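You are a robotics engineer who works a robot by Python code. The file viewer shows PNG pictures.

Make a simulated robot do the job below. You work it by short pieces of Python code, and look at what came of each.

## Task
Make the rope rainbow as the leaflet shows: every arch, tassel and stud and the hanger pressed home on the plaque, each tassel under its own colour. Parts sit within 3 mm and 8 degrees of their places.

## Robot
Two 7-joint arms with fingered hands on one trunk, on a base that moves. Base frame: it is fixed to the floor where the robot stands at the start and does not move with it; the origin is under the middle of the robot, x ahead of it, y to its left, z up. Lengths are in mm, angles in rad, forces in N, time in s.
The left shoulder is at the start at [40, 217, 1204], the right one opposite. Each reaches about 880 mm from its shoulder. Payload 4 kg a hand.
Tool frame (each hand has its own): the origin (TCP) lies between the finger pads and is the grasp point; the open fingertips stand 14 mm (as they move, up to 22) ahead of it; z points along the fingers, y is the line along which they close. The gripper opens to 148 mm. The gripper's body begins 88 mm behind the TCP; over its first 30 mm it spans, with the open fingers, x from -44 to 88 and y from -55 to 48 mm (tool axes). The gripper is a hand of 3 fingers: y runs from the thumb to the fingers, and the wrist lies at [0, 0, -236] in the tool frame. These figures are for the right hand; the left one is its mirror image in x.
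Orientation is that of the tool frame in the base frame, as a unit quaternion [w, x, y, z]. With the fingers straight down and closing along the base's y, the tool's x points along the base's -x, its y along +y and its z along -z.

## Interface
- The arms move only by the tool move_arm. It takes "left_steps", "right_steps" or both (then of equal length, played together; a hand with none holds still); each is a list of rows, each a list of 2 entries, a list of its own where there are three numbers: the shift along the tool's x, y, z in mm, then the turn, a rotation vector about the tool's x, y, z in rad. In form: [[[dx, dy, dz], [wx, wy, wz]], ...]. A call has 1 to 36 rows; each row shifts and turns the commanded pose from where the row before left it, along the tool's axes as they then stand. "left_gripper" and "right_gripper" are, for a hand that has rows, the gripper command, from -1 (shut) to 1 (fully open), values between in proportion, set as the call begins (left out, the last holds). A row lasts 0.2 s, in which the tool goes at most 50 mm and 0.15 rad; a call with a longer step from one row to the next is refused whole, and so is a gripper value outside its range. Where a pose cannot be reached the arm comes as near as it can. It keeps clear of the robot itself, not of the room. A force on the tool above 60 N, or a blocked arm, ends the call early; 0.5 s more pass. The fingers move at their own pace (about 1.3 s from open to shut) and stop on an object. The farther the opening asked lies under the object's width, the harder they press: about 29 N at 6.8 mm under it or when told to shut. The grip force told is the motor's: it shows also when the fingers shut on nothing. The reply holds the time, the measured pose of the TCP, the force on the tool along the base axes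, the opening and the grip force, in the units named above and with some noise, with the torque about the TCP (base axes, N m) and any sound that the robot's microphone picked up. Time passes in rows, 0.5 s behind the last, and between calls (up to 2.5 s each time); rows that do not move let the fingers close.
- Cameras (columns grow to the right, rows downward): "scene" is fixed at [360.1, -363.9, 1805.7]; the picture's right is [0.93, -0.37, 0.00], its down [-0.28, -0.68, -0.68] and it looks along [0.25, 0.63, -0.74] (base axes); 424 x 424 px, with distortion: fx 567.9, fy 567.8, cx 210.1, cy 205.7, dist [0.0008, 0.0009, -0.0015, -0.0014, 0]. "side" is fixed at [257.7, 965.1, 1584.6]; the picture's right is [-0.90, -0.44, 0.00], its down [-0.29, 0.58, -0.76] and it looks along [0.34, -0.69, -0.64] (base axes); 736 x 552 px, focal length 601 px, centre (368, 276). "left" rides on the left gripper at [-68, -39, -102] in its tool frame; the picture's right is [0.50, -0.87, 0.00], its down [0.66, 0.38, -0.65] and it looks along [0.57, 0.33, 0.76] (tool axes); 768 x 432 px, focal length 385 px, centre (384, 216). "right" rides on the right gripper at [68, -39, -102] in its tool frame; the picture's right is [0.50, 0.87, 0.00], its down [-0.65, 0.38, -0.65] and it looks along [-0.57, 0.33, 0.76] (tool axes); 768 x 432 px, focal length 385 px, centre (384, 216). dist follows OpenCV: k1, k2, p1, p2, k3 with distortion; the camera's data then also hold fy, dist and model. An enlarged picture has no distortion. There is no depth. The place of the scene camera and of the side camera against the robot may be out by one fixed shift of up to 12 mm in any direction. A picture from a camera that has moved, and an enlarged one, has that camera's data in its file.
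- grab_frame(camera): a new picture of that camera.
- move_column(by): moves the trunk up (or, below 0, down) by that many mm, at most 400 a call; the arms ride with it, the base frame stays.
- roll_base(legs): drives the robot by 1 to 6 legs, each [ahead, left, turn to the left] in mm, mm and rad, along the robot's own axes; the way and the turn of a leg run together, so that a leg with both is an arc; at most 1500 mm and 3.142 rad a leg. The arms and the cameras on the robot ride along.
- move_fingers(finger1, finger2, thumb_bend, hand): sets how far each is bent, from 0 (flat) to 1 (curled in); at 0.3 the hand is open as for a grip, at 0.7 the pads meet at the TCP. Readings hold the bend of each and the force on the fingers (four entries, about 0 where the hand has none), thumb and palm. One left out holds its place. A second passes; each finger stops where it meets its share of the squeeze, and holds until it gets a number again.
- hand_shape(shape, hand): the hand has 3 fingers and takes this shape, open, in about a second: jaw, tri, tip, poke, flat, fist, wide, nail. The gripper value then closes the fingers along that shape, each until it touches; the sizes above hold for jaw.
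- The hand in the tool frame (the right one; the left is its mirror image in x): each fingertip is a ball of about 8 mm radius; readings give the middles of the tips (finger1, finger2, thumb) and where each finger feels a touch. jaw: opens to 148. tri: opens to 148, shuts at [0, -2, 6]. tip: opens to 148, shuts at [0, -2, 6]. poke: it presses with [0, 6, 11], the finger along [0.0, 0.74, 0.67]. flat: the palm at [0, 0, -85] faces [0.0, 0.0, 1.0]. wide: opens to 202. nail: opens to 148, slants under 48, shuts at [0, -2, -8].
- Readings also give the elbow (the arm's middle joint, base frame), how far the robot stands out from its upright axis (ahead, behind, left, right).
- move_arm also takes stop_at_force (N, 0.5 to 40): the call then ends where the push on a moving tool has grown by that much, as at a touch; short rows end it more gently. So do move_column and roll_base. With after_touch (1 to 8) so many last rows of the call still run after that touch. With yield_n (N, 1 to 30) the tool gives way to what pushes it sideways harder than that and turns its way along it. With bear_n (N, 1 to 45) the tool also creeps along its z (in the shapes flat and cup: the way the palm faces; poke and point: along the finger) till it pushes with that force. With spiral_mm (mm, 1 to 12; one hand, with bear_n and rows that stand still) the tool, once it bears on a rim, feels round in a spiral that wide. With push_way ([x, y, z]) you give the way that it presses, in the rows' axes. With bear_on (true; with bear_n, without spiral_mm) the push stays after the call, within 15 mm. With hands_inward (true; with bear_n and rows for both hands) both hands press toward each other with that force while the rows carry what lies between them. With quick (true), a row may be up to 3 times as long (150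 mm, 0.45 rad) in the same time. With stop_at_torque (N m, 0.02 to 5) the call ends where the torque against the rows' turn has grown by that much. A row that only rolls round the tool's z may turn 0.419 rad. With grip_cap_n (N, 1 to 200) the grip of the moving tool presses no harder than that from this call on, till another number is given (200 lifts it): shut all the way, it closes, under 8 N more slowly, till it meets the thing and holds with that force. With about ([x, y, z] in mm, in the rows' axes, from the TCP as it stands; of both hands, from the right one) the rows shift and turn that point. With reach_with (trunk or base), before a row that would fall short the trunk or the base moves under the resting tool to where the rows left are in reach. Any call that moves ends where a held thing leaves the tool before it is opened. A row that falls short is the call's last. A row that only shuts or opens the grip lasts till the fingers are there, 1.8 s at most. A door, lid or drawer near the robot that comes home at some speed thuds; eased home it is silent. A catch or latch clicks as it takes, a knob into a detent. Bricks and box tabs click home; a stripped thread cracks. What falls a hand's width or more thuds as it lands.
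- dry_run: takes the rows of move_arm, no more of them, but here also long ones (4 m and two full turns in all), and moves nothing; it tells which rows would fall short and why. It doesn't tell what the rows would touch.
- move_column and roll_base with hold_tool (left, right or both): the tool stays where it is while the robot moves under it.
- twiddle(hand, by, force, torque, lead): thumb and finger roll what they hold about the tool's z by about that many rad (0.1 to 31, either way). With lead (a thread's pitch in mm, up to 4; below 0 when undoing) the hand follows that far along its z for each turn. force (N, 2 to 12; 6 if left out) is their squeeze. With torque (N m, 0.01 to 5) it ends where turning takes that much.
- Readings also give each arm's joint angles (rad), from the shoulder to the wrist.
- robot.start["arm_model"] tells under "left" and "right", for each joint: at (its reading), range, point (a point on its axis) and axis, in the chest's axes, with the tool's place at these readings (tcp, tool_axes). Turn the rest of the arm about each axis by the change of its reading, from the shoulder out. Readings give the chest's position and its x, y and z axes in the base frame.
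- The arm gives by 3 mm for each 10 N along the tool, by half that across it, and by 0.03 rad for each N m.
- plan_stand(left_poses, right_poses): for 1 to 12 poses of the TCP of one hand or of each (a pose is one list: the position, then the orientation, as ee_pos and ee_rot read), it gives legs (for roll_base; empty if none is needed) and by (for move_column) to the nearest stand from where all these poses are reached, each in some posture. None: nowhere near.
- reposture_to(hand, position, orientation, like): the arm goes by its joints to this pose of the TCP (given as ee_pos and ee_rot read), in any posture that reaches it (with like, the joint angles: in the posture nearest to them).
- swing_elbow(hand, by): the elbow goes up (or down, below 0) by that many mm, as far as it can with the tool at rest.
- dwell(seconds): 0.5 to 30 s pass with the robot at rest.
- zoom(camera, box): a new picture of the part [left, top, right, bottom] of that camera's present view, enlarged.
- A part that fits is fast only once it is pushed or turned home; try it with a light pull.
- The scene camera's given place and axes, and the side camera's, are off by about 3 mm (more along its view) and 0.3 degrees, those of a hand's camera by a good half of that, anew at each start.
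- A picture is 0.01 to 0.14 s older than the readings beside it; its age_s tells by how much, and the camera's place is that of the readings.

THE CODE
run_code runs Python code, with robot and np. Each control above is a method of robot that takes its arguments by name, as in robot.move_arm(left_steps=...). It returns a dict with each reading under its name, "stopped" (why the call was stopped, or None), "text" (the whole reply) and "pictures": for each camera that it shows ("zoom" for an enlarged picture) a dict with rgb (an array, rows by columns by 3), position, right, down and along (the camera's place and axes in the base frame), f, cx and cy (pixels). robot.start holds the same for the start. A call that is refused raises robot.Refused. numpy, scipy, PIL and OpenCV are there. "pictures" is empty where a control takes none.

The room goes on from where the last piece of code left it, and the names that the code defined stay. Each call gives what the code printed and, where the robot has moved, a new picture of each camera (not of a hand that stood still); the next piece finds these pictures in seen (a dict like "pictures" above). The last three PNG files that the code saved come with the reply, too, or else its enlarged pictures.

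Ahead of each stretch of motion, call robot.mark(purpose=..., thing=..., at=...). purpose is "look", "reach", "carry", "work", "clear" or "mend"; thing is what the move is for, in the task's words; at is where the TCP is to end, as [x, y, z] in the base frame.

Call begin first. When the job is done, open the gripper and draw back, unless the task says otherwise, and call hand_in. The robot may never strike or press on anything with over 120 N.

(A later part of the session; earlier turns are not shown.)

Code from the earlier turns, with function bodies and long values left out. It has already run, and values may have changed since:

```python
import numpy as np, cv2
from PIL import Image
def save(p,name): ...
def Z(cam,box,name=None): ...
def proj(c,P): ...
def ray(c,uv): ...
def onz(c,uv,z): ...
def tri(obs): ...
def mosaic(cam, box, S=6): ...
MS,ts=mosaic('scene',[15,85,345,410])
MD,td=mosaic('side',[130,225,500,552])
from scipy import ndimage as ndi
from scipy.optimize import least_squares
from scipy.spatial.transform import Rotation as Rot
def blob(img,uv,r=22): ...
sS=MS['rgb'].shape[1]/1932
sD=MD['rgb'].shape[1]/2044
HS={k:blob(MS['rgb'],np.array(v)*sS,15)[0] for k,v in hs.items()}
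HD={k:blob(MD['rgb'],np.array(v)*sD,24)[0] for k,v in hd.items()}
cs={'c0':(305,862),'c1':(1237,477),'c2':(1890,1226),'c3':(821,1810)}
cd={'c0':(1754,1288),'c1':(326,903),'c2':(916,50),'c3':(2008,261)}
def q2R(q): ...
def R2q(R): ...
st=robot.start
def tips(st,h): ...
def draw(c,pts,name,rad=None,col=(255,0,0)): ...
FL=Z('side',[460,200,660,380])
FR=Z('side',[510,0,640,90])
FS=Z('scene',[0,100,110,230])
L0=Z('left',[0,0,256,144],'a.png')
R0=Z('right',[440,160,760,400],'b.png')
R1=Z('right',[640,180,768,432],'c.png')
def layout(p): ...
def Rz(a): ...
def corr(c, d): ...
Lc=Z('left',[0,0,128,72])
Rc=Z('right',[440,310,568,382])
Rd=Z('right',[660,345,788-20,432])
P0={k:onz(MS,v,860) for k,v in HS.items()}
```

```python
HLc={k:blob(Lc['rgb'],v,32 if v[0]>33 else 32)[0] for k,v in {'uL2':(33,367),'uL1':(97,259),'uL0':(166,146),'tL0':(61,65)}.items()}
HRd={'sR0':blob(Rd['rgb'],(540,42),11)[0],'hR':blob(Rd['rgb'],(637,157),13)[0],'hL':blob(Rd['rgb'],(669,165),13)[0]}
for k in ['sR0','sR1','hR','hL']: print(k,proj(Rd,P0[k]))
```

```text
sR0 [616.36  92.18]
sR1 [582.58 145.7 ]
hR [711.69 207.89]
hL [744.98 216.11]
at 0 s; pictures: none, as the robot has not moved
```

```python
tray_obs=[('scene',MS,{k:np.array(v)*sS for k,v in cs.items()}),('side',MD,{k:np.array(v)*sD for k,v in cd.items()}),('right',Rc,{'c2':np.array((181.,199))})]
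OBS=[('scene',MS,HS,0.4),('side',MD,HD,0.4),('left',Lc,HLc,1.0),('right',Rd,HRd,1.5)]
OBS+=[(n,c,o,1.5) for n,c,o in tray_obs]
CAMS=['scene','side','left','right']
def unpack(x):
    return dict(pl=x[0:4],lay=x[4:14],tr=x[14:20],cam={n:x[20+6*i:26+6*i] for i,n in enumerate(CAMS)},sh=x[44:47])
def world_pts(m):
    x0,y0,z0,a=m['pl'];W={k:np.array([x0,y0,z0])+Rz(a)@np.array([u,v,0]) for k,(u,v) in layout(m['lay']).items()}
    tx,ty,tz,ta,tu,tv=m['tr']
    for k,(u,v) in {'c0':(0,0),'c1':(tu,0),'c2':(tu,-tv),'c3':(0,-tv)}.items(): W[k]=np.array([tx,ty,tz])+Rz(ta)@np.array([u,v,0])
    return W
def fixcam(m,n,c):
    o=corr(c,m['cam'][n])
    if n in('scene','side'): o['position']=o['position']+m['sh']
    return o
def resid(x):
    m=unpack(x);W=world_pts(m);r=[]
    for n,c,o,s in OBS:
        cc=fixcam(m,n,c)
        ks=list(o)
        r.append(((proj(cc,np.array([W[k] for k in ks]))-np.array([o[k] for k in ks]))/s).ravel())
    for n in CAMS:
        f=1 if n in('scene','side') else 0.55
        r.append(m['cam'][n]/(np.array([2.2,2.2,4,0.004,0.004,0.004])*f))
    r.append(m['sh']/7)
    return np.concatenate(r)
x=np.r_[463,694,860,0.15, 30,26,22,14,134,110,168,86,185,10, 369,491,855,0.15,407,425, np.zeros(27)]
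sol=least_squares(resid,x,x_scale='jac');X=sol.x;M=unpack(X)
np.set_printoptions(precision=4)
print(M, sol.cost)
cov=np.linalg.inv(sol.jac.T@sol.jac);print(np.sqrt(np.diag(cov))[:20])
W=world_pts(M)
for n,c,o,s in OBS:
    cc=fixcam(M,n,c);e=np.array([proj(cc,W[k])-o[k] for k in o]);print(n,np.sqrt((e**2).mean()),np.abs(e).max())
```

```text
{'pl': array([469.6387, 689.3104, 842.1203,   0.1503]), 'lay': array([ 30.0189,  26.0084,  22.0278,  14.0174, 135.1509, 134.0778, 170.1945, 108.0304, 188.2517,   9.9985]), 'tr': array([374.1499, 485.2406, 838.1834,   0.1504, 410.2124, 427.0216]), 'cam': {'scene': array([ 0.9735, -0.5462, -0.2303, -0.0081,  0.0035, -0.0027]), 'side': array([ 0.6191,  0.9368,  1.2584, -0.0008, -0.0013,  0.0002]), 'left': array([-0.2525, -0.629 ,  0.0872,  0.001 ,  0.0001,  0.0007]), 'right': array([ 0.3301, -0.0168, -2.64  , -0.0013,  0.0041,  0.0026])}, 'sh': array([ 3.4615, -0.2901, -5.471 ])} 12.276337070294918
[1.5725 2.0931 2.1331 0.0015 0.0966 0.064  0.0694 0.0555 0.3451 0.3288 0.4319 0.2709 0.4862 0.06   1.563  1.7538 2.1688 0.0016 1.0763 1.0525]
scene 0.08916098120031259 0.22122638865960198
side 0.0396606209047404 0.10179888223410671
left 0.21036801420753906 0.3105825394215458
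right 0.2892443935640511 0.41104064919557004
scene 1.02784618376351 1.9017519267717375
side 0.6655347480160547 1.4784212151430438
right 0.6039481171197965 0.8058400608368856
at 0 s; pictures: none, as the robot has not moved
```

```python
LAY=np.array([30,26,22,14,135,134,170,108,188,10.])
def resid2(x):
    return np.r_[resid(x),(x[4:8]-LAY[:4])/0.005,(x[4:14]-LAY)/0.1]
sol=least_squares(resid2,X,x_scale='jac');X=sol.x;M=unpack(X);print(M,sol.cost)
W=world_pts(M)
CS=fixcam(M,'scene',MS);CD=fixcam(M,'side',MD)
PO=M['pl'][:3].copy();PA=M['pl'][3]
def P2W(p): return PO+np.asarray(p,float)@Rz(PA).T
def W2P(p): return (np.asarray(p,float)-PO)@Rz(PA)
for k in ['c0','c1','c2','c3']: print(k,W2P(W[k]))
def ortho(c,z,ur,vr,s=3):
    # picture: up=+U, left=+V
    us=np.arange(ur[1],ur[0],-1/s);vs=np.arange(vr[1],vr[0],-1/s)
    UU,VV=np.meshgrid(us,vs,indexing='ij')
    P=P2W(np.stack([UU,VV,np.full_like(UU,z)],-1))
    uv=proj(c,P).astype(np.float32)
    return cv2.remap(c['rgb'],uv[...,0],uv[...,1],cv2.INTER_CUBIC)
def grid(im,ur,vr,s,step=50):
    im=np.ascontiguousarray(im)
    for u in np.arange(np.ceil(ur[0]/step)*step,ur[1],step):
        y=int(round((ur[1]-u)*s));cv2.line(im,(0,y),(im.shape[1],y),(0,255,255),1);cv2.putText(im,f'{u:.0f}',(2,y-2),0,0.45,(0,0,0),1)
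    for v in np.arange(np.ceil(vr[0]/step)*step,vr[1],step):
        xx=int(round((vr[1]-v)*s));cv2.line(im,(xx,0),(xx,im.shape[0]),(0,255,255),1);cv2.putText(im,f'{v:.0f}',(xx+2,12),0,0.45,(0,0,0),1)
    return im
ur,vr=(-140,300),(-630,-170)
a=ortho(CS,5,ur,vr,2.5);b=ortho(CD,5,ur,vr,2.5)
Image.fromarray(grid(((a.astype(int)+b)//2).astype(np.uint8),ur,vr,2.5)).save('a.png')
```

```text
{'pl': array([469.5417, 688.7964, 842.5075,   0.1503]), 'lay': array([ 30.    ,  25.9995,  22.0002,  14.0001, 135.0061, 134.0001, 170.0087, 107.9798, 188.0226,   9.9924]), 'tr': array([374.1296, 484.8641, 838.6917,   0.1504, 409.7358, 426.7772]), 'cam': {'scene': array([ 0.9159, -0.4329,  0.225 , -0.0078,  0.0032, -0.0025]), 'side': array([ 0.5641,  0.7971,  1.2118, -0.0003, -0.0007, -0.0001]), 'left': array([-0.1289, -0.6871, -0.0099,  0.001 ,  0.0001,  0.0008]), 'right': array([ 0.4562,  0.0577, -2.5785, -0.0014,  0.0042,  0.0025])}, 'sh': array([ 3.8102, -0.4525, -6.1019])} 12.71499564288055
c0 [-124.8701 -187.348    -3.8158]
c1 [ 284.8656 -187.3109   -3.8158]
c2 [ 284.9043 -614.0881   -3.8158]
c3 [-124.8314 -614.1253   -3.8158]
at 0 s; pictures: a.png
```

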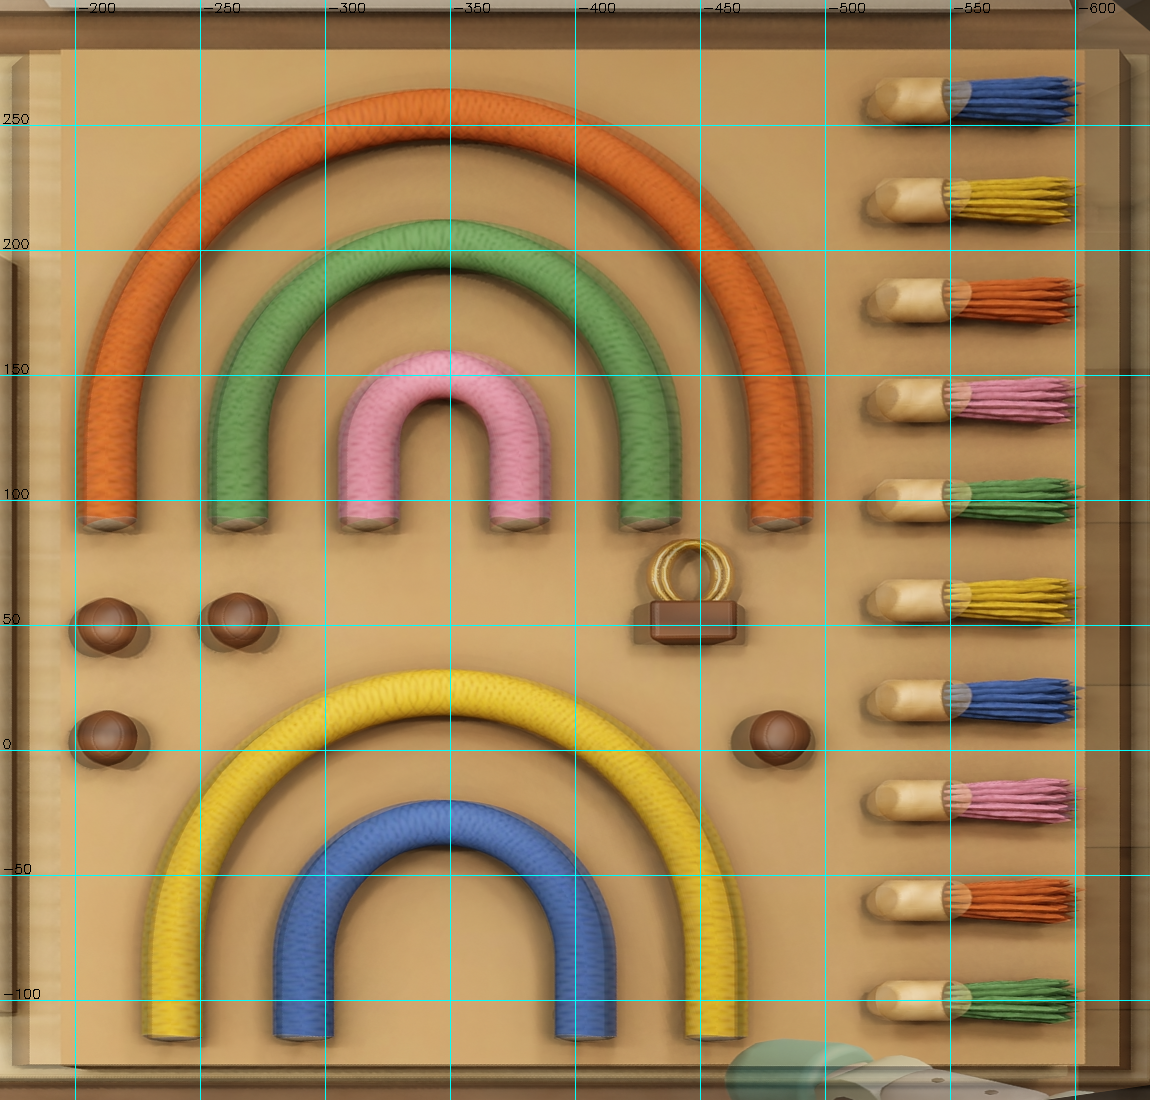

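```python
def camP(c):
    o=dict(c);R=Rz(PA);o.update(position=W2P(c['position']),right=c['right']@R,down=c['down']@R,along=c['along']@R);return o
PS,PD=camP(CS),camP(CD)
def samp(img,uv):
    uv=np.asarray(uv,np.float32);sh=uv.shape[:-1];uv=uv.reshape(1,-1,2)
    return cv2.remap(img,uv[...,0],uv[...,1],cv2.INTER_LINEAR).reshape(*sh,-1).astype(float)
def arch_line(R,n=40,leg=26):
    t=np.linspace(-np.pi/2,np.pi/2,n)
    p=np.stack([R*np.cos(t),R*np.sin(t),0*t],1);d=np.stack([-np.sin(t),np.cos(t),0*t],1)
    s=np.linspace(-leg,-2,6)
    p=np.r_[np.stack([s,-R+0*s,0*s],1),p,np.stack([s[::-1],R+0*s,0*s],1)]
    d=np.r_[np.tile([1,0,0.],(6,1)),d,np.tile([-1,0,0.],(6,1))]
    return p,d
def sil(c,p,d,r):
    v=p-c['position'];n=np.cross(d,v);n/=np.linalg.norm(n,axis=1,keepdims=True)
    return p+n*r,p-n*r,n
def chroma(x):
    x=x+8;return x/x.sum(-1,keepdims=True)
def edge_find(c,P,n,w=2.0,N=41,feat=chroma):
    s=np.linspace(-w,w,N)
    Q=P[:,None]+n[:,None]*s[None,:,None]
    v=feat(samp(c['rgb'],proj(c,Q)))
    g=np.linalg.norm(ndi.gaussian_filter1d(v,1.5,axis=1,order=1),axis=2)
    k=g[:,2:-2].argmax(1)+2
    return P+n*s[k][:,None],g.max(1)
def fit_arch(cams,R,x0,fixr=None,leg=26,its=3,verbose=False,w0=3):
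    x=np.array(x0,float) # cu,cv,h,yaw,r
    p0,d0=arch_line(R,leg=leg)
    for it in range(its):
        data=[]
        for c in cams:
            p=p0@Rz(x[3]).T+x[:3];d=d0@Rz(x[3]).T
            a,b,n=sil(c,p,d,x[4])
            for P,sg in((a,1),(b,-1)):
                E,g=edge_find(c,P,n,w0 if it==0 else 1.5)
                data.append((c,E,sg))
        def rs(x):
            p=p0@Rz(x[3]).T+x[:3];d=d0@Rz(x[3]).T;r=[]
            for c,E,sg in data:
                v=E-c['position'];n=np.cross(d,v);n/=np.linalg.norm(n,axis=1,keepdims=True)
                r.append(((E-p)*n).sum(1)*sg-x[4])
            return np.concatenate(r)
        s=least_squares(rs,x,loss='cauchy',f_scale=0.2);x=s.x
    return x,np.median(np.abs(s.fun))
AR={'pink':30,'blue':56,'green':82,'yellow':108,'orange':134}
AF={}
for k,R in AR.items():
    x0=[120 if k in('pink','green','orange') else -85,-347.5,6,0,10]
    AF[k]=fit_arch([PS,PD],R,x0);print(k,AF[k])
def crop(c,P,half,name=None,s=2):
    uv=proj(c,P);u,v=int(uv[0]),int(uv[1]);im=c['rgb'][max(v-half,0):v+half,max(u-half,0):u+half]
    im=cv2.resize(im,None,fx=s,fy=s,interpolation=cv2.INTER_CUBIC)
    if name: Image.fromarray(im).save(name)
    return im
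a=np.hstack([crop(PS,[50,-470,5],190),crop(PD,[50,-470,5],190)])
b=np.hstack([crop(PS,[20,-545,5],190),crop(PD,[20,-520,5],190)])
Image.fromarray(np.vstack([a,b])).save('a.png')
```

```text
pink (array([ 119.9214, -347.0639,    5.8335,    0.0024,    9.063 ]), np.float64(0.08900836928049749))
blue (array([ -85.077 , -347.0795,    5.883 ,    0.0024,    8.7974]), np.float64(0.07242312215511948))
green (array([ 119.9693, -346.9849,    5.8858,   -0.    ,    8.8084]), np.float64(0.07511808001932074))
yellow (array([ -85.1047, -347.0469,    5.8306,   -0.001 ,    9.0656]), np.float64(0.1407587856260406))
orange (array([ 120.0105, -347.0405,    5.7928,    0.0006,    8.9305]), np.float64(0.07022497031498176))
at 0 s; pictures: a.png
```

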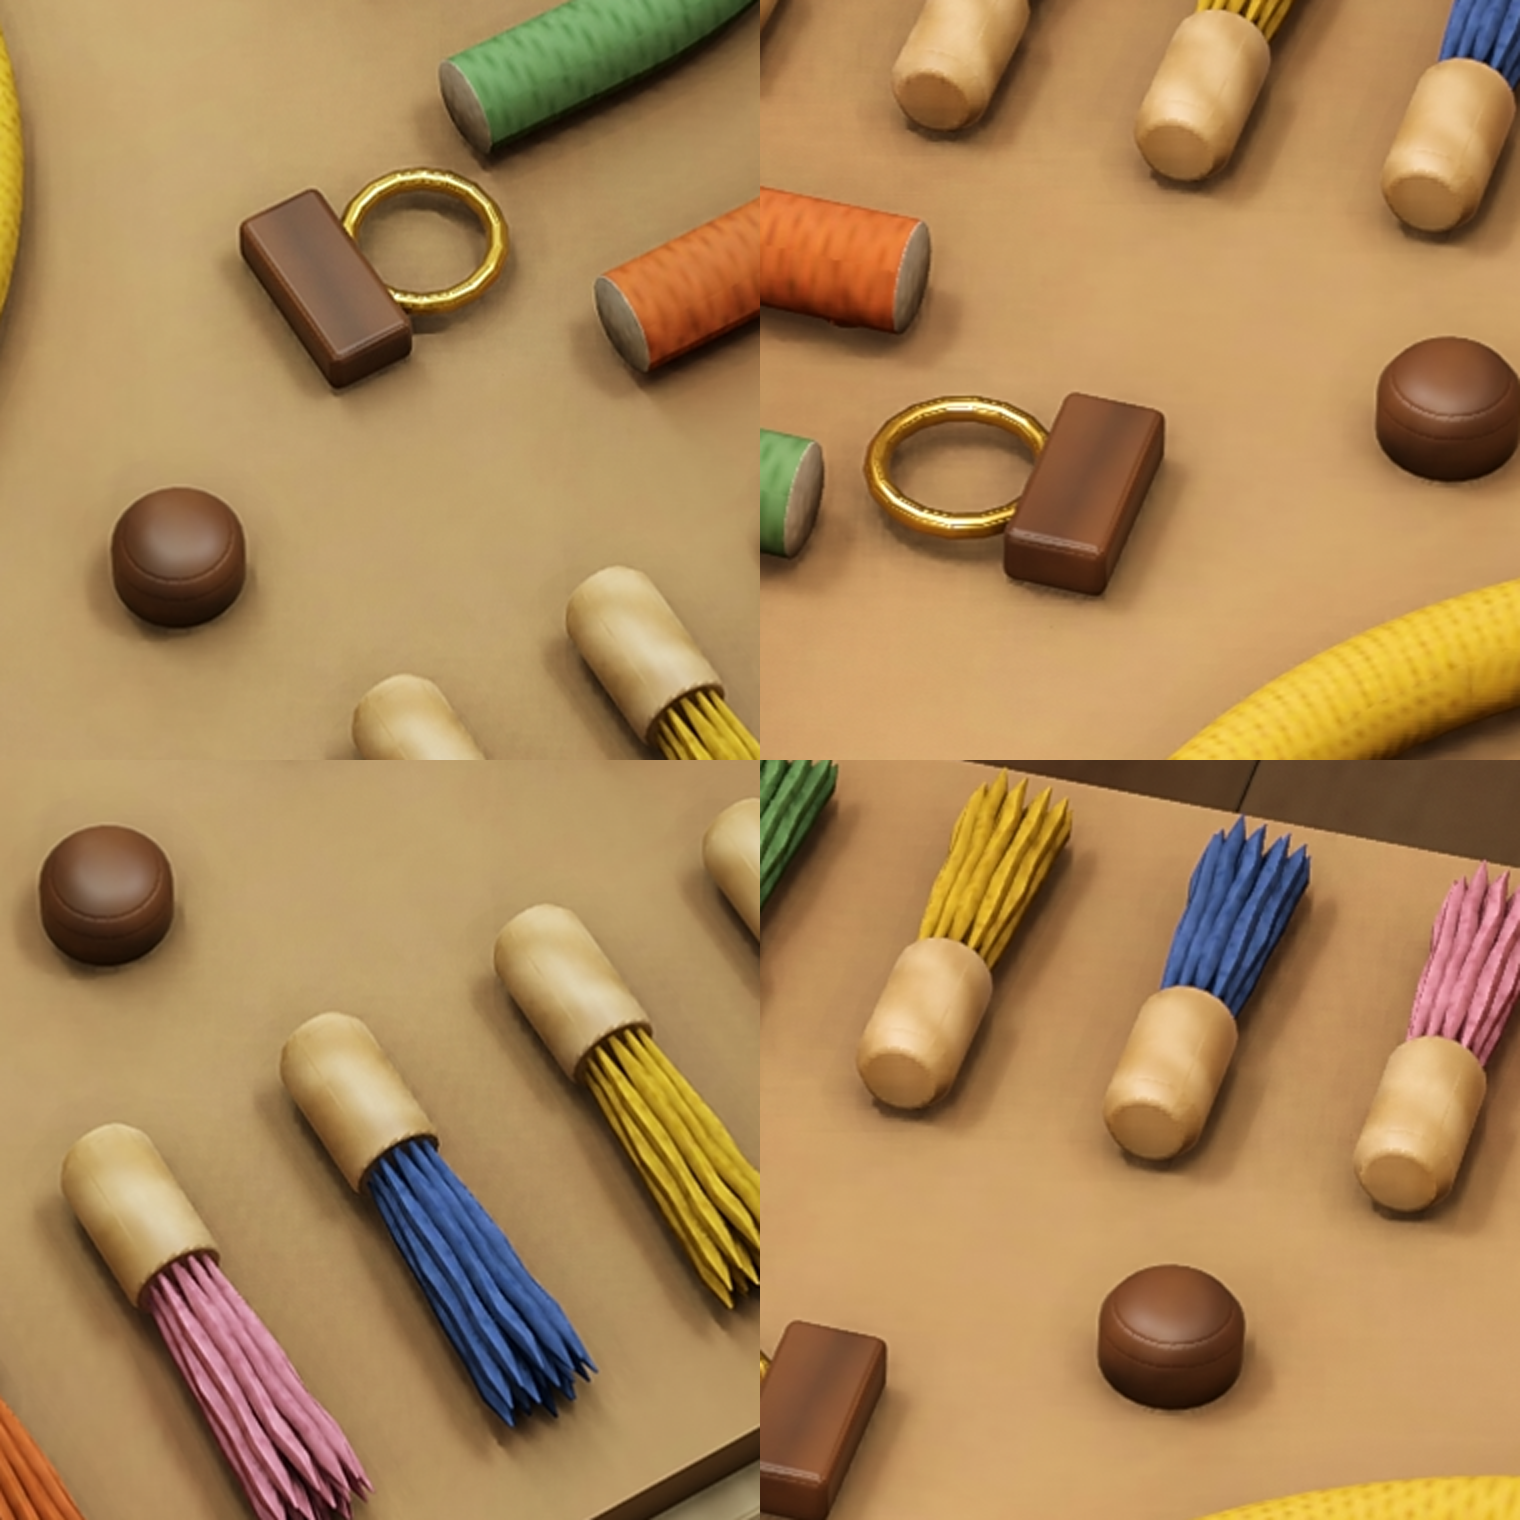

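```python
def tdisp(ps,pd): return tri([(PS,np.array(ps)*sS),(PD,np.array(pd)*sD)])
print('leaflet bottom L',tdisp((1267,459),(214,976)),'bottom R',tdisp((1893,1163),(826,118)))
S0=camP(fixcam(M,'scene',st['pictures']['scene']));D0=camP(fixcam(M,'side',st['pictures']['side']))
print('leaflet top L',tri([(S0,(290,53)),(D0,(31,252))]),'top R',tri([(S0,(423,164)),(D0,(192,120))]))
print('tray bottom',tdisp((306,880),(1751,1310)))
for uv in [(1725,1800),(1870,1000),(1985,640)]: print('table edge',onz(PD,np.array(uv)*sD,-24))
print('robot',W2P([0,0,0]))
def Rtool(psi,tilt=(0,0)):
    # psi: heading of tool y in plaque frame (0 = +U), tool z down; world rotation
    y=np.array([np.cos(psi),np.sin(psi),0]);z=np.array([0,0,-1.]);x=np.cross(y,z)
    return Rz(PA)@Rot.from_rotvec([tilt[0],tilt[1],0]).as_matrix()@np.stack([x,y,z],1)
poses=[]
for p,psi in [((260,-535,15),0),((-100,-535,15),0),((254,-347,15),0),((-29,-347,15),0),((135,134,20),0),((170,108,20),0),((-29,134,20),np.pi/2),((-29,-134,20),-np.pi/2),((188,0,20),0)]:
    poses.append(list(P2W(p))+R2q(Rtool(psi)))
try:
    r=robot.plan_stand(right_poses=poses);print(r['text'])
except Exception as e: print(e)
a=Z('side',[436,150,736,552],'a.png');b=Z('right',[300,0,680,400],'b.png');c=Z('scene',[0,200,424,424],'c.png')
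```

```text
leaflet bottom L (array([ 313.4596, -167.3392,  -23.6017]), [np.float64(0.19513791439155423), np.float64(0.1951379143917282)]) bottom R (array([ 311.8614, -586.6389,  -21.8092]), [np.float64(0.4577161580367525), np.float64(0.45771615803661836)])
leaflet top L (array([ 458.282 , -164.3846,  242.9871]), [np.float64(2.168190076651827), np.float64(2.1681900766520013)]) top R (array([ 456.2625, -578.3817,  242.6592]), [np.float64(1.2376470882211998), np.float64(1.2376470882211392)])
tray bottom (array([-125.4375, -187.3634,  -13.765 ]), [np.float64(0.1472856114752126), np.float64(0.1472856114752029)])
table edge [-145.6092  -66.6779  -24.    ]
table edge [-136.1069 -301.7889  -24.    ]
table edge [-145.1502 -451.1604  -24.    ]
robot [-567.3783 -610.7305 -842.5075]
legs: [[150.0, 600.0, 0.0], [0.0, 0.0, 0.524]]
by: -300.0
at 0 s; pictures: scene, side, a.png, b.png, c.png
```

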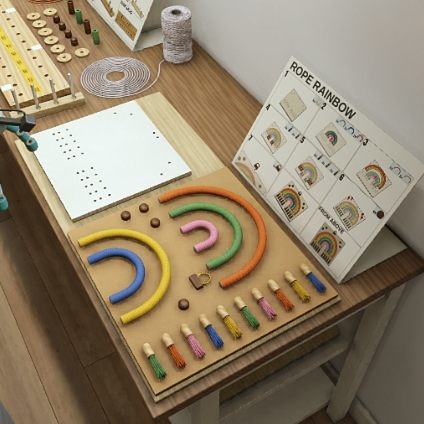

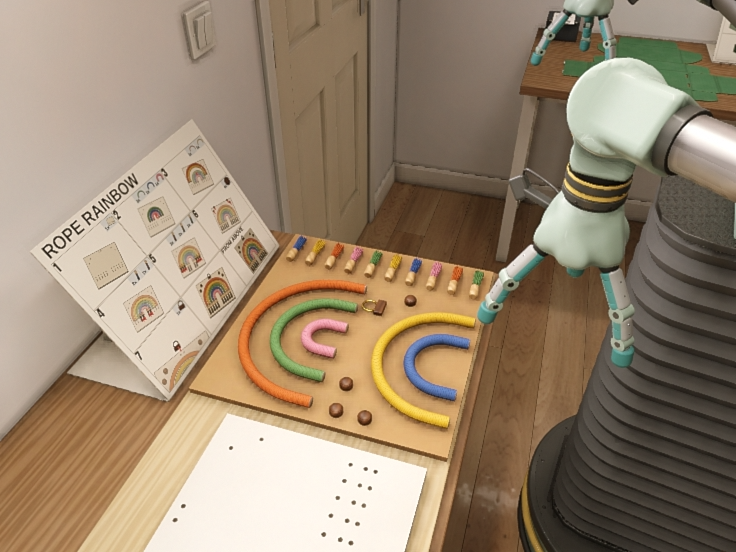

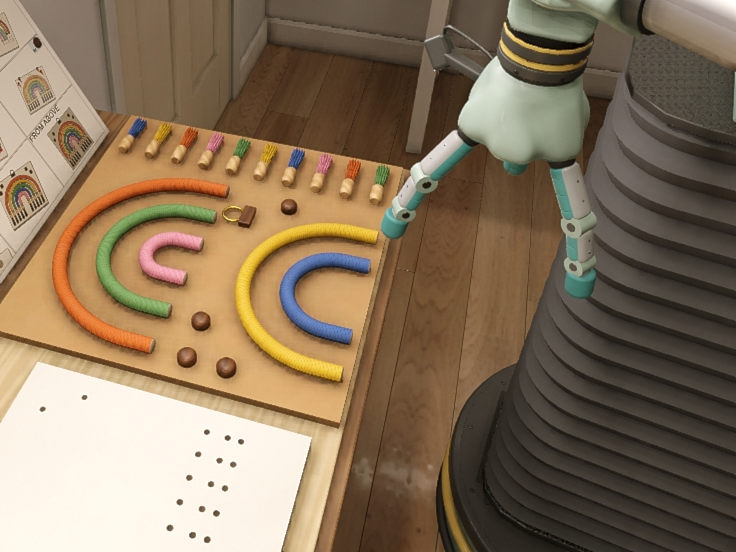

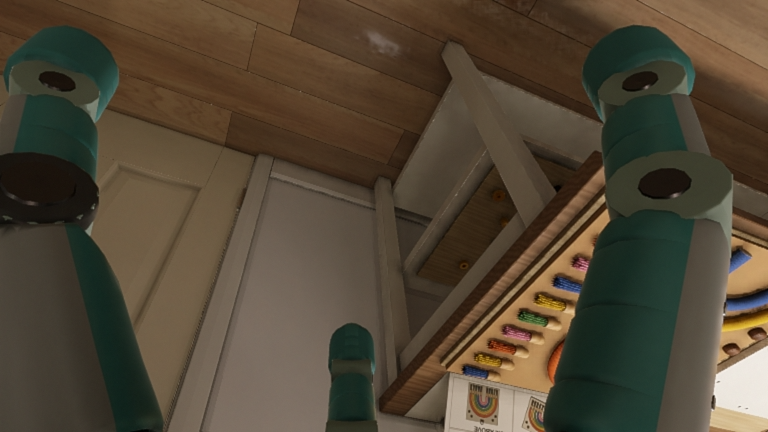

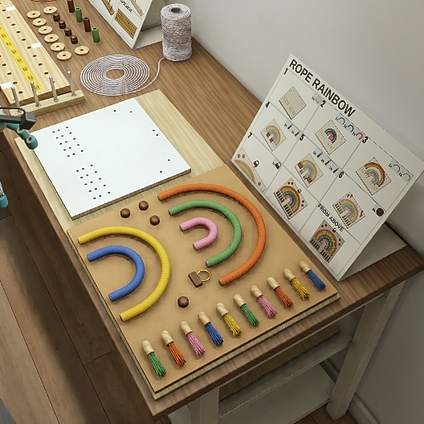

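```python
AM=st['arm_model']
def fk(h,q,full=False):
    a=AM[h];R=np.eye(3);t=np.zeros(3);pts=[];axs=[]
    for i in range(7):
        p=R@np.array(a['point'][i])+t;ax=R@np.array(a['axis'][i]);ax/=np.linalg.norm(ax)
        pts.append(p);axs.append(ax)
        Ri=Rot.from_rotvec(ax*(q[i]-a['at'][i])).as_matrix()
        R=Ri@R;t=Ri@(t-p)+p
    P=R@np.array(a['tcp'])+t;Rt=R@np.array(a['tool_axes']).T
    return (P,Rt,np.array(pts),np.array(axs)) if full else (P,Rt)
def ik(h,P,R,q0,qref=None,n=60):
    q=np.array(q0,float);rg=np.array(AM[h]['range']);qref=np.array(q0 if qref is None else qref)
    for it in range(n):
        p,r,pts,axs=fk(h,q,True)
        e=np.r_[(P-p)/300,Rot.from_matrix(R@r.T).as_rotvec()]
        if np.linalg.norm(e)<2e-4 and it>8: break
        J=np.r_[np.cross(axs,p-pts).T/300,axs.T]
        Ji=J.T@np.linalg.inv(J@J.T+1e-3*np.eye(6))
        dq=Ji@e+(np.eye(7)-np.linalg.pinv(J)@J)@(qref-q)*(0.2 if it<n-20 else 0)
        dq*=min(1,0.3/np.abs(dq).max());q=np.clip(q+dq,rg[:,0]+0.02,rg[:,1]-0.02)
    p,r,pts,_=fk(h,q,True)
    return q,np.linalg.norm(P-p),pts
qr0=np.array(st['right_joint angles'])
tests=[((260,-535,12),0),((260,-535,12),np.pi),((-100,-535,12),0),((254,-347,12),0),((-29,-347,12),0),((135,134,20),0),((170,108,20),0),((-29,134,20),np.pi/2),((-29,-134,20),-np.pi/2),((188,0,20),0),((-10,134,20),0)]
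np.set_printoptions(precision=2)
def trystand(U,V,hd,zc,verbose=True):
    B=P2W([U,V,0]);B[2]=zc;Rb=Rz(hd+PA)
    for p,psi in tests:
        q=qr0.copy()
        # unwind in steps
        for f in (0.33,0.66,1):
            ps=np.pi/2+(psi-np.pi/2)*f
            q,e,pts=ik('right',Rb.T@(P2W(p)-B),Rb.T@Rtool(ps),q,np.r_[qr0[:6],q[6]])
        print(p,round(psi,2),q,round(e,1),'elbow',W2P(B+Rb@pts[3]).round(0),'reach',np.linalg.norm(pts[5]-pts[1]).round(0))
for cfg in [(-420,-60,0.45,1203),(-400,-80,0.5,1150)]:
    print(cfg);trystand(*cfg)
for uv in [(473,42),(388,182)]: pass
print('leg',onz(camP(fixcam(M,'right',st['pictures']['right'])),(475,40),-842.5))
```

```text
(-420, -60, 0.45, 1203)
(260, -535, 12) 0 [ 1.19  1.14 -1.35  0.52 -2.04  1.64  2.46] 0.0 elbow [  -2. -455.  301.] reach 637.0
(260, -535, 12) 3.14 [ 1.21  1.14 -1.42  0.53 -1.98  1.63 -0.67] 0.0 elbow [  -2. -455.  304.] reach 637.0
(-100, -535, 12) 0 [ 2.05  2.42 -2.02  2.14 -2.62  2.05  2.68] 0.0 elbow [-376. -572.  231.] reach 371.0
(254, -347, 12) 0 [ 1.01  1.1  -1.04  1.19 -2.38  1.82  2.98] 0.0 elbow [  -5. -449.  274.] reach 569.0
(-29, -347, 12) 0 [ 2.69  2.19 -2.55  2.39 -2.84  2.45  2.98] 33.5 elbow [-216. -544.  173.] reach 303.0
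(135, 134, 20) 0 [ 1.03  0.16 -0.83  1.28 -2.84  2.32  2.98] 77.8 elbow [  13. -133.  191.] reach 555.0
(170, 108, 20) 0 [ 1.06  0.2  -0.84  1.17 -2.84  2.26  2.98] 64.9 elbow [  23. -142.  203.] reach 572.0
(-29, 134, 20) 1.57 [ 1.3   0.23 -1.56  1.72 -2.45  1.9   2.9 ] 0.0 elbow [  45. -135.  266.] reach 469.0
(-29, -134, 20) -1.57 [-0.09  0.24  0.52  2.49 -2.84  2.84  2.98] 107.9 elbow [-254. -334.    9.] reach 275.0
(188, 0, 20) 0 [ 0.98  0.44 -0.79  1.38 -2.84  2.35  2.98] 56.1 elbow [  32. -235.  191.] reach 537.0
(-10, 134, 20) 0 [ 0.85  0.2  -0.85  1.85 -2.84  2.69  2.98] 118.3 elbow [ -13. -161.  138.] reach 441.0
(-400, -80, 0.5, 1150)
(260, -535, 12) 0 [ 1.39  1.4  -1.58  0.97 -2.    1.68  2.69] 0.0 elbow [ -16. -522.  292.] reach 598.0
(260, -535, 12) 3.14 [ 1.43  1.4  -1.63  0.97 -1.98  1.67 -0.44] 0.0 elbow [ -15. -522.  294.] reach 598.0
(-100, -535, 12) 0 [ 1.98  2.51 -1.8   2.28 -2.62  2.26  2.61] 0.0 elbow [-369. -584.  191.] reach 332.0
(254, -347, 12) 0 [ 0.95  1.22 -0.9   1.42 -2.43  1.99  2.98] 0.1 elbow [  11. -485.  239.] reach 530.0
(-29, -347, 12) 0 [ 2.65  2.15 -2.5   2.49 -2.84  2.7   2.98] 15.8 elbow [-170. -562.  134.] reach 275.0
(135, 134, 20) 0 [ 1.1   0.2  -0.84  1.39 -2.84  2.52  2.98] 81.5 elbow [  52. -139.  162.] reach 535.0
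(170, 108, 20) 0 [ 1.12  0.25 -0.84  1.31 -2.84  2.46  2.98] 70.4 elbow [  61. -154.  171.] reach 549.0
(-29, 134, 20) 1.57 [ 1.39  0.22 -1.52  1.78 -2.39  1.98  2.97] 0.0 elbow [  74. -126.  247.] reach 456.0
(-29, -134, 20) -1.57 [ 0.01  0.36  0.46  2.49 -2.84  2.84  2.98] 46.1 elbow [-168. -361.  -28.] reach 275.0
(188, 0, 20) 0 [ 1.05  0.5  -0.8   1.53 -2.84  2.55  2.98] 60.4 elbow [  72. -249.  162.] reach 510.0
(-10, 134, 20) 0 [ 0.97  0.2  -0.86  1.89 -2.84  2.84  2.98] 112.1 elbow [  32. -148.  119.] reach 432.0
leg [ -41.87 -617.3  -842.5 ]
at 0 s; pictures: none, as the robot has not moved
```

```python
def ikbest(h,P,R,q0):
    rg=np.array(AM[h]['range']);mid=rg.mean(1);half=(rg[:,1]-rg[:,0])/2
    def rs(q):
        p,r=fk(h,q)
        z=((q-mid)/half)
        return np.r_[(P-p),Rot.from_matrix(R@r.T).as_rotvec()*300,(z**4)[:6]*1.0,(q-q0)[:6]*0.3]
    s=least_squares(rs,q0,max_nfev=60);q=s.x
    p,r,pts,_=fk(h,q,True)
    return q,np.linalg.norm(P-p),pts
ql0=np.array(st['left_joint angles'])
def trystand(h,U,V,hd,zc,tests):
    B=P2W([U,V,0]);B[2]=zc;Rb=Rz(hd+PA)
    for p,psi in tests:
        q0=np.array([1.2,1.0,-1.2,1.5,-2.1,1.9,0.5]) if h=='right' else np.array([0.6,1.4,-0.3,1.6,-1.7,1.7,0])
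        q,e,pts=ikbest(h,Rb.T@(P2W(p)-B),Rb.T@Rtool(psi),q0)
        q[6]=(q[6]+np.pi)%(2*np.pi)-np.pi
        print(p,round(psi,2),q,round(e,1),'elbow',W2P(B+Rb@pts[3]).round(0),'reach',np.linalg.norm(pts[5]-pts[1]).round(0))
pi=np.pi
T=[((260,-535,12),pi),((-100,-535,12),pi),((254,-347,12),pi),((-29,-347,12),pi),((135,134,20),pi),((170,108,20),pi),((-29,134,20),pi/2),((-29,-134,20),pi/2),((-29,-134,150),pi/2),((188,0,20),pi),((0,134,20),pi)]
for cfg in [('right',-420,-40,0.4,1203),('right',-420,-80,0.3,1260)]:
    print(cfg);trystand(*cfg,T)
T2=[(p,s-pi) for p,s in T]
for cfg in [('left',-420,-450,-0.4,1203)]:
    print(cfg);trystand(*cfg,T2)
```

```text
('right', -420, -40, 0.4, 1203)
(260, -535, 12) 3.14 [ 1.28  0.97 -1.51  0.19 -1.92  1.64 -0.88] 3.4 elbow [  14. -400.  297.] reach 646.0
(-100, -535, 12) 3.14 [ 0.86  2.08 -1.72  2.07 -1.87  0.85  0.18] 0.0 elbow [-280. -579.  456.] reach 386.0
(254, -347, 12) 3.14 [ 1.32  1.08 -1.56  1.11 -2.06  1.59 -0.04] 0.0 elbow [  -4. -433.  313.] reach 580.0
(-29, -347, 12) 3.14 [ 0.81  1.66 -1.34  2.33 -2.29  1.36  0.76] 0.0 elbow [-158. -563.  370.] reach 320.0
(135, 134, 20) 3.14 [ 1.45  0.2  -1.73  1.14 -2.08  1.62  0.87] 0.0 elbow [  47. -124.  315.] reach 576.0
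(170, 108, 20) 3.14 [ 1.45  0.24 -1.72  1.05 -2.07  1.62  0.74] 0.0 elbow [  51. -138.  314.] reach 588.0
(-29, 134, 20) 1.57 [ 1.48  0.2  -1.8   1.75 -2.18  1.6   3.06] 0.0 elbow [  49. -126.  322.] reach 464.0
(-29, -134, 20) 1.57 [ 1.36  0.98 -1.75  2.38 -2.43  1.7   2.88] 0.0 elbow [  13. -405.  309.] reach 307.0
(-29, -134, 150) 1.57 [ 1.67  1.01 -1.6   2.44 -2.1   1.91  2.79] 0.0 elbow [  14. -410.  384.] reach 289.0
(188, 0, 20) 3.14 [ 1.45  0.52 -1.71  1.31 -2.1   1.61  0.72] 0.0 elbow [  62. -241.  318.] reach 550.0
(0, 134, 20) 3.14 [ 1.48  0.22 -1.79  1.67 -2.16  1.6   1.39] 0.0 elbow [  50. -133.  322.] reach 481.0
('right', -420, -80, 0.3, 1260)
(260, -535, 12) 3.14 [ 1.21  0.77 -1.47  0.19 -1.91  1.51 -0.75] 8.0 elbow [   2. -420.  323.] reach 646.0
(-100, -535, 12) 3.14 [ 0.67  1.81 -1.58  2.1  -2.13  0.84  0.52] 0.0 elbow [-249. -633.  463.] reach 380.0
(254, -347, 12) 3.14 [ 1.26  0.8  -1.59  0.92 -2.03  1.49 -0.  ] 0.0 elbow [   2. -429.  335.] reach 604.0
(-29, -347, 12) 3.14 [ 0.95  1.35 -1.53  2.23 -2.46  1.45  0.85] 0.0 elbow [-131. -584.  355.] reach 345.0
(135, 134, 20) 3.14 [ 1.32 -0.18 -1.71  0.56 -2.08  1.57  0.6 ] 0.0 elbow [-21. -86. 328.] reach 635.0
(170, 108, 20) 3.14 [ 1.31 -0.21 -1.69  0.32 -2.06  1.57  0.39] 0.1 elbow [-29. -74. 327.] reach 644.0
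(-29, 134, 20) 1.57 [ 1.35 -0.03 -1.82  1.42 -2.21  1.55  2.92] 0.0 elbow [   5. -132.  334.] reach 529.0
(-29, -134, 20) 1.57 [ 1.32  0.71 -1.86  2.16 -2.45  1.57  2.95] 0.0 elbow [  15. -397.  338.] reach 363.0
(-29, -134, 150) 1.57 [ 1.58  0.75 -1.71  2.3  -2.2   1.77  2.89] 0.0 elbow [  21. -407.  417.] reach 327.0
(188, 0, 20) 3.14 [ 1.35  0.21 -1.72  0.94 -2.08  1.53  0.61] 0.0 elbow [  31. -217.  335.] reach 602.0
(0, 134, 20) 3.14 [ 1.35 -0.03 -1.8   1.33 -2.19  1.55  1.25] 0.0 elbow [   6. -134.  334.] reach 546.0
('left', -420, -450, -0.4, 1203)
(260, -535, 12) 0.0 [ 1.4   0.2  -1.64  0.58 -2.07  1.65 -2.86] 0.0 elbow [  45. -364.  300.] reach 634.0
(-100, -535, 12) 0.0 [ 1.43  0.35 -1.84  2.19 -2.37  1.67 -1.36] 0.0 elbow [  57. -311.  305.] reach 356.0
(254, -347, 12) 0.0 [ 1.37  0.74 -1.58  1.15 -2.14  1.65 -2.82] 0.0 elbow [  47. -169.  304.] reach 574.0
(-29, -347, 12) 0.0 [ 1.24  1.02 -1.63  2.37 -2.49  1.76 -1.9 ] 0.0 elbow [  1. -72. 289.] reach 307.0
(135, 134, 20) 0.0 [ 0.45  1.49 -0.73  0.94 -1.92  1.55  2.49] 0.0 elbow [-123.   52.  327.] reach 601.0
(170, 108, 20) 0.0 [ 0.82  1.39 -1.    0.85 -2.04  1.63  2.48] 0.0 elbow [-93.  31. 312.] reach 611.0
(-29, 134, 20) -1.57 [ 0.56  1.95 -1.49  1.6  -1.33  0.85  1.2 ] 0.0 elbow [-218.   79.  454.] reach 495.0
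(-29, -134, 20) -1.57 [ 0.17  1.76 -0.79  2.32 -2.19  1.18  2.4 ] 0.0 elbow [-149.   64.  412.] reach 321.0
(-29, -134, 150) -1.57 [ 0.52  1.94 -0.7   2.39 -1.88  1.48  2.13] 0.0 elbow [-200.   70.  471.] reach 304.0
(188, 0, 20) 0.0 [ 0.89  1.37 -1.06  1.2  -2.13  1.65  2.85] 0.0 elbow [-85.  25. 310.] reach 567.0
(0, 134, 20) 0.0 [ 0.51  1.9  -1.39  1.52 -1.35  0.92  2.75] 0.0 elbow [-200.   77.  442.] reach 512.0
at 0 s; pictures: none, as the robot has not moved
```

```python
Dw=fixcam(M,'side',st['pictures']['side'])
for uv in [(660,190),(640,260),(610,350),(580,420),(553,500),(519,510)]:
    d=ray(Dw,uv);o=Dw['position'];t=-(o[:2]@d[:2])/(d[:2]@d[:2]);p=o+t*d;print(uv,p,np.hypot(*p[:2]))
T3=[((260,-535,12),pi),((-100,-535,12),pi),((254,-347,12),pi),((-29,-347,12),pi),((-29,-347,80),pi),((135,134,20),pi),((170,108,20),pi),((-29,134,20),pi/2),((-29,-134,20),pi/2),((-29,-134,100),pi/2),((0,134,20),pi)]
for cfg in [('left',-410,-440,-0.45,1203),('left',-400,-450,-0.42,1203)]:
    print(cfg);trystand(*cfg,T3)
print(P2W([-405,-445,0]))
```

```text
(660, 190) [ 205.49  -11.73 1045.36] 205.8261384868393
(640, 260) [196.66 -12.99 899.68] 197.09224307782367
(610, 350) [190.26 -13.8  664.92] 190.7622339017212
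(580, 420) [197.33 -12.9  426.13] 197.75160255460153
(553, 500) [190.78 -13.74  76.97] 191.2748774208019
(519, 510) [265.11   1.08 -11.32] 265.11289617217017
('left', -410, -440, -0.45, 1203)
(260, -535, 12) 3.14 [ 1.41  0.32 -1.64  0.78 -2.09  1.65  0.42] 0.0 elbow [  70. -337.  302.] reach 619.0
(-100, -535, 12) 3.14 [ 1.43  0.35 -1.85  2.22 -2.38  1.67  1.86] 0.0 elbow [  73. -324.  305.] reach 348.0
(254, -347, 12) 3.14 [ 1.35  0.83 -1.57  1.27 -2.16  1.65  0.41] 0.0 elbow [  62. -152.  304.] reach 556.0
(-29, -347, 12) 3.14 [ 1.21  1.04 -1.63  2.43 -2.52  1.77  1.31] 0.0 elbow [ 24. -75. 287.] reach 291.0
(-29, -347, 80) 3.14 [-0.97  2.36  0.54  2.5  -2.06  1.05  1.74] 0.0 elbow [  37. -142.  494.] reach 272.0
(135, 134, 20) 3.14 [ 0.24  1.65 -0.84  1.07 -1.54  1.29 -0.55] 0.0 elbow [-108.   60.  373.] reach 585.0
(170, 108, 20) 3.14 [ 0.37  1.51 -0.69  1.   -1.89  1.52 -0.55] 0.0 elbow [-92.  50. 333.] reach 594.0
(-29, 134, 20) 1.57 [ 0.62  2.02 -1.62  1.66 -1.3   0.77 -1.92] 0.0 elbow [-204.   81.  467.] reach 482.0
(-29, -134, 20) 1.57 [ 0.24  1.82 -0.94  2.39 -2.23  1.09 -0.62] 0.0 elbow [-125.   62.  429.] reach 303.0
(-29, -134, 100) 1.57 [ 0.5   1.95 -0.91  2.45 -2.    1.26 -0.82] 0.0 elbow [-166.   69.  470.] reach 285.0
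(0, 134, 20) 3.14 [ 0.58  1.97 -1.54  1.59 -1.3   0.83 -0.37] 0.0 elbow [-187.   79.  456.] reach 498.0
('left', -400, -450, -0.42, 1203)
(260, -535, 12) 3.14 [ 1.41  0.32 -1.65  0.85 -2.09  1.64  0.46] 0.0 elbow [  78. -331.  303.] reach 612.0
(-100, -535, 12) 3.14 [ 1.43  0.33 -1.86  2.25 -2.39  1.68  1.88] 0.0 elbow [  78. -328.  304.] reach 341.0
(254, -347, 12) 3.14 [ 1.35  0.82 -1.57  1.3  -2.17  1.65  0.42] 0.0 elbow [  64. -150.  304.] reach 550.0
(-29, -347, 12) 3.14 [ 1.21  1.04 -1.64  2.45 -2.53  1.78  1.31] 0.0 elbow [ 24. -75. 286.] reach 286.0
(-29, -347, 80) 3.14 [-0.98  2.37  0.55  2.52 -2.08  1.06  1.75] 0.0 elbow [  40. -142.  493.] reach 266.0
(135, 134, 20) 3.14 [ 0.22  1.63 -0.78  1.07 -1.61  1.33 -0.56] 0.0 elbow [-110.   58.  366.] reach 586.0
(170, 108, 20) 3.14 [ 0.45  1.49 -0.73  1.   -1.93  1.55 -0.57] 0.0 elbow [-93.  47. 328.] reach 594.0
(-29, 134, 20) 1.57 [ 0.61  2.01 -1.6   1.65 -1.3   0.78 -1.94] 0.0 elbow [-205.   76.  464.] reach 484.0
(-29, -134, 20) 1.57 [ 0.24  1.81 -0.94  2.39 -2.24  1.1  -0.65] 0.0 elbow [-130.   61.  429.] reach 302.0
(-29, -134, 100) 1.57 [ 0.49  1.95 -0.91  2.46 -2.    1.26 -0.85] 0.0 elbow [-171.   66.  470.] reach 284.0
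(0, 134, 20) 3.14 [ 0.57  1.95 -1.51  1.58 -1.31  0.85 -0.39] 0.0 elbow [-188.   75.  454.] reach 500.0
[135.73 188.17 842.51]
at 0 s; pictures: none, as the robot has not moved
```

```python
LAST=dict(st)
LOG=[]
def upd(r,show=True,h='left'):
    global LAST
    LAST=r;LOG.append({k:v for k,v in r.items() if k!='pictures'})
    if show: status(r,h)
    return r
def pose(r=None,h='left'):
    r=LAST if r is None else r
    return W2P(r[h+'_ee_pos']),Rz(PA).T@q2R(r[h+'_ee_rot'])
def status(r,h='left'):
    p,R=pose(r,h);F=np.array(r[h+'_contact_force'])@Rz(PA)
    print(f"t={r['clock']} stop={r['stopped']} p={p} psi={np.degrees(np.arctan2(R[1,1],R[0,1])):.2f} z={np.round(R[:,2],3).tolist()} F={F} M={np.array(r[h+'_moment'])@Rz(PA)} gap={r[h+'_finger_gap']} grip={r[h+'_grip_force']} ff={r[h+'_finger forces']}")
    known=set(k for k in st.keys())
    for l in r['text'].split('\n'):
        if l.split(':')[0] not in known: print('   >>',l)
tgt=P2W([-425,-445,0])[:2];th=-0.28
x0,y0,h0=st['robot x, y, heading'];t=th-h0
d=Rz(-h0-t/2)[:2,:2]@(tgt-[x0,y0])/np.sinc(t/2/np.pi)
print(d,t)
robot.mark(purpose='reach',thing='pink arch',at=P2W([150,-347,10]).tolist())
r=upd(robot.roll_base(legs=[[float(d[0]),float(d[1]),float(t)]]));print(r['text'])
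```

```text
[ 87.28 200.03] -0.278
t=2.5 stop=None p=[  10.97 -171.07  274.39] psi=65.52 z=[-0.002, -0.001, -1.0] F=[-0.14  0.43  0.5 ] M=[0.01 0.01 0.01] gap=147.8 grip=0.0 ff=[0.1, 0.0, 0.2, 0.0, 0.0, 0.0]
clock: 2.5
left_ee_pos: [506.0, 521.3, 1116.9]
left_ee_rot: [-0.001, 0.138, 0.99, -0.001]
left_contact_force: [-0.2, 0.4, 0.5]
left_moment: [0.01, 0.01, 0.01]
left_finger_gap: 147.8
left_grip_force: 0.0
left_shape: jaw
left_bend: [0.3, 0.3, 0.3]
left_finger forces: [0.1, 0.0, 0.2, 0.0, 0.0, 0.0]
left_fingertips: [[-71.7, 41.1, 6.0], [71.1, 41.2, 6.0], [-0.9, -81.5, 6.0]]
left_joint angles: [0.258, 1.962, -0.01, 2.203, -1.714, 1.881, -1.597]
left_elbow: [299.4, 712.6, 1346.2]
right_ee_pos: [432.9, -225.7, 1134.5]
right_ee_rot: [0.0, 0.137, 0.991, 0.0]
right_contact_force: [-0.4, -0.1, -0.8]
right_moment: [0.03, -0.03, 0.02]
right_finger_gap: 147.9
right_grip_force: 0.1
right_shape: jaw
right_bend: [0.3, 0.3, 0.3]
right_finger forces: [0.1, 0.1, 0.1, 0.0, 0.0, 0.0]
right_fingertips: [[70.6, 41.2, 6.1], [-71.2, 40.2, 6.3], [0.4, -81.7, 5.8]]
right_joint angles: [1.904, 1.021, -1.452, 1.927, -2.169, 2.403, 1.623]
right_elbow: [209.4, -369.0, 1278.9]
trunk travel left (down, up): [-375.0, 131.0]
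robot x, y, heading: [117.8, 189.4, -0.278]
stands out: [502.0, 276.0, 634.0, 582.0]
chest position: [117.9, 189.8, 1203.4]
chest axes: [[0.9621, -0.2728, -0.0027], [0.2728, 0.9621, -0.0002], [0.0026, -0.0005, 1.0]]
at 2 s; pictures: scene, right, left, side
```

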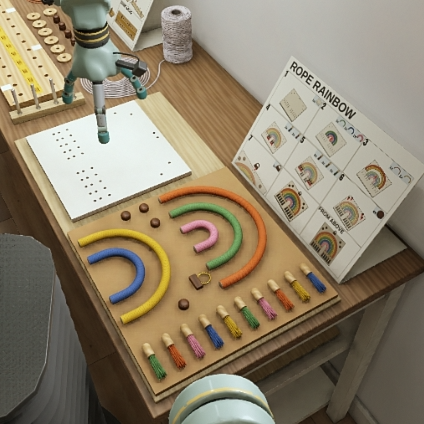

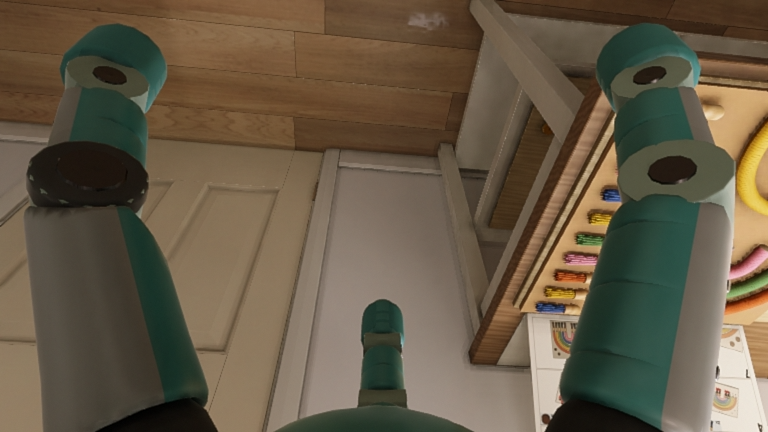

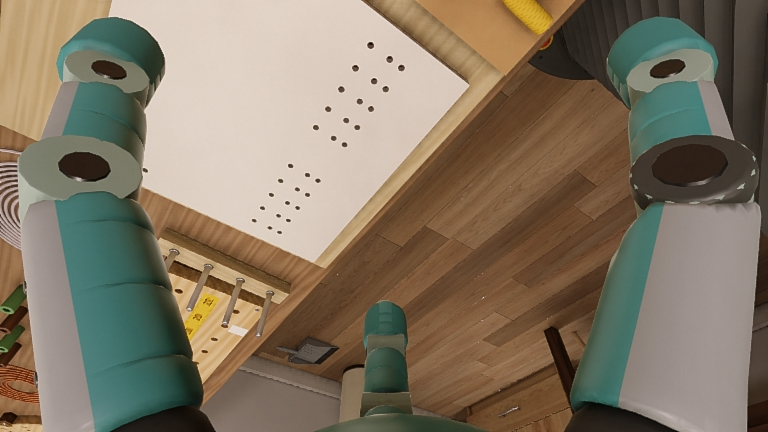

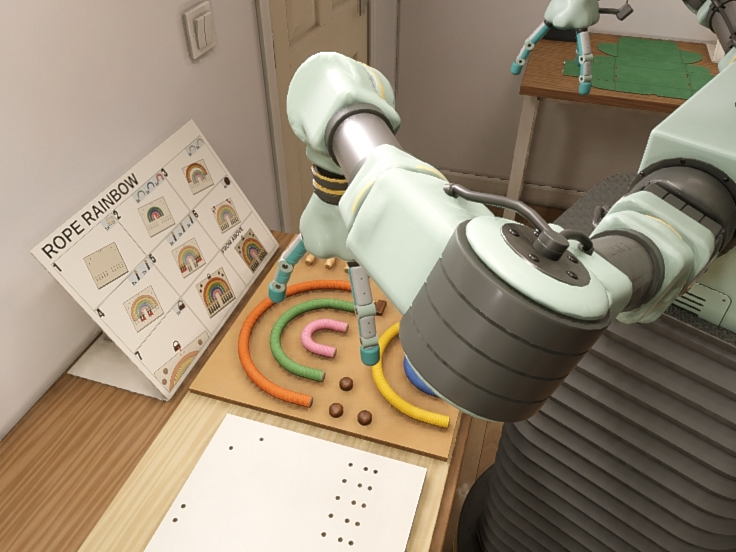

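```python
def find_holes(c,cam,W,keys=None,rad=3.3,maxd=1.2):
    cc=fixcam(M,cam,c);g=c['rgb'].astype(float).mean(2);H,Wd=g.shape;out={}
    for k in (keys or [k for k in W if k[0]!='c']):
        P=W[k]
        if (P-cc['position'])@cc['along']<20: continue
        uv=proj(cc,P);rp=rad*cc['f']/((P-cc['position'])@cc['along'])
        r=int(rp*2.0)+2
        for it in range(2):
            u,v=int(round(uv[0])),int(round(uv[1]))
            if u-r<0 or v-r<0 or u+r>=Wd or v+r>=H: uv=None;break
            w=g[v-r:v+r+1,u-r:u+r+1];bg=np.percentile(w,75)
            if bg<120 or w.min()>0.7*bg: uv=None;break
            m=w<0.72*bg;l,n=ndi.label(m)
            cs_=ndi.center_of_mass(m,l,range(1,n+1));j=int(np.argmin([np.hypot(a-r,b-r) for a,b in cs_]))
            m=ndi.binary_fill_holes(l==j+1)
            if it==1 and (m[0].any() or m[-1].any() or m[:,0].any() or m[:,-1].any()): uv=None;break
            yy,xx=np.nonzero(m);uv=np.array([xx.mean()+u-r,yy.mean()+v-r])
        if uv is None: continue
        # expected area
        t=np.linspace(0,2*np.pi,24,endpoint=False);e=proj(cc,P+rad*np.stack([np.cos(t),np.sin(t),0*t],1));A=cv2.contourArea(e.astype(np.float32))
        if 0.75<m.sum()/A<1.35: out[k]=uv
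    return out
def hand_holes(cam='left'):
    # one zoomed view round the holes in sight
    c=robot.grab_frame(camera=cam)['pictures'][cam];cc=fixcam(M,cam,c)
    uv=np.array([proj(cc,W[k]) for k in W if k[0]!='c' and (W[k]-cc['position'])@cc['along']>20])
    uv=uv[(uv[:,0]>0)&(uv[:,0]<768)&(uv[:,1]>0)&(uv[:,1]<432)]
    return c,uv
z=Z('left',[130,25,490,245],'a.png');o=find_holes(z,'left',W);print(len(o))
cc=fixcam(M,'left',z);print(np.array([o[k]-proj(cc,W[k]) for k in o]).mean(0))
for i in range(4):
    c=robot.grab_frame(camera='left')['pictures']['left'];print(c['position'],c['along'].tolist(),c['right'].tolist())
```

```text
31
[ 0.52 -2.26]
[ 560.5  464.3 1219.3] [-0.4565, 0.4692, -0.7559] [-0.7177, -0.6964, 0.0011]
[ 560.5  464.3 1219.3] [-0.4565, 0.4692, -0.7559] [-0.7177, -0.6964, 0.0011]
[ 560.5  464.3 1219.3] [-0.4565, 0.4692, -0.7559] [-0.7177, -0.6964, 0.0011]
[ 560.5  464.3 1219.3] [-0.4565, 0.4692, -0.7559] [-0.7177, -0.6964, 0.0011]
at 2 s; pictures: a.png
```

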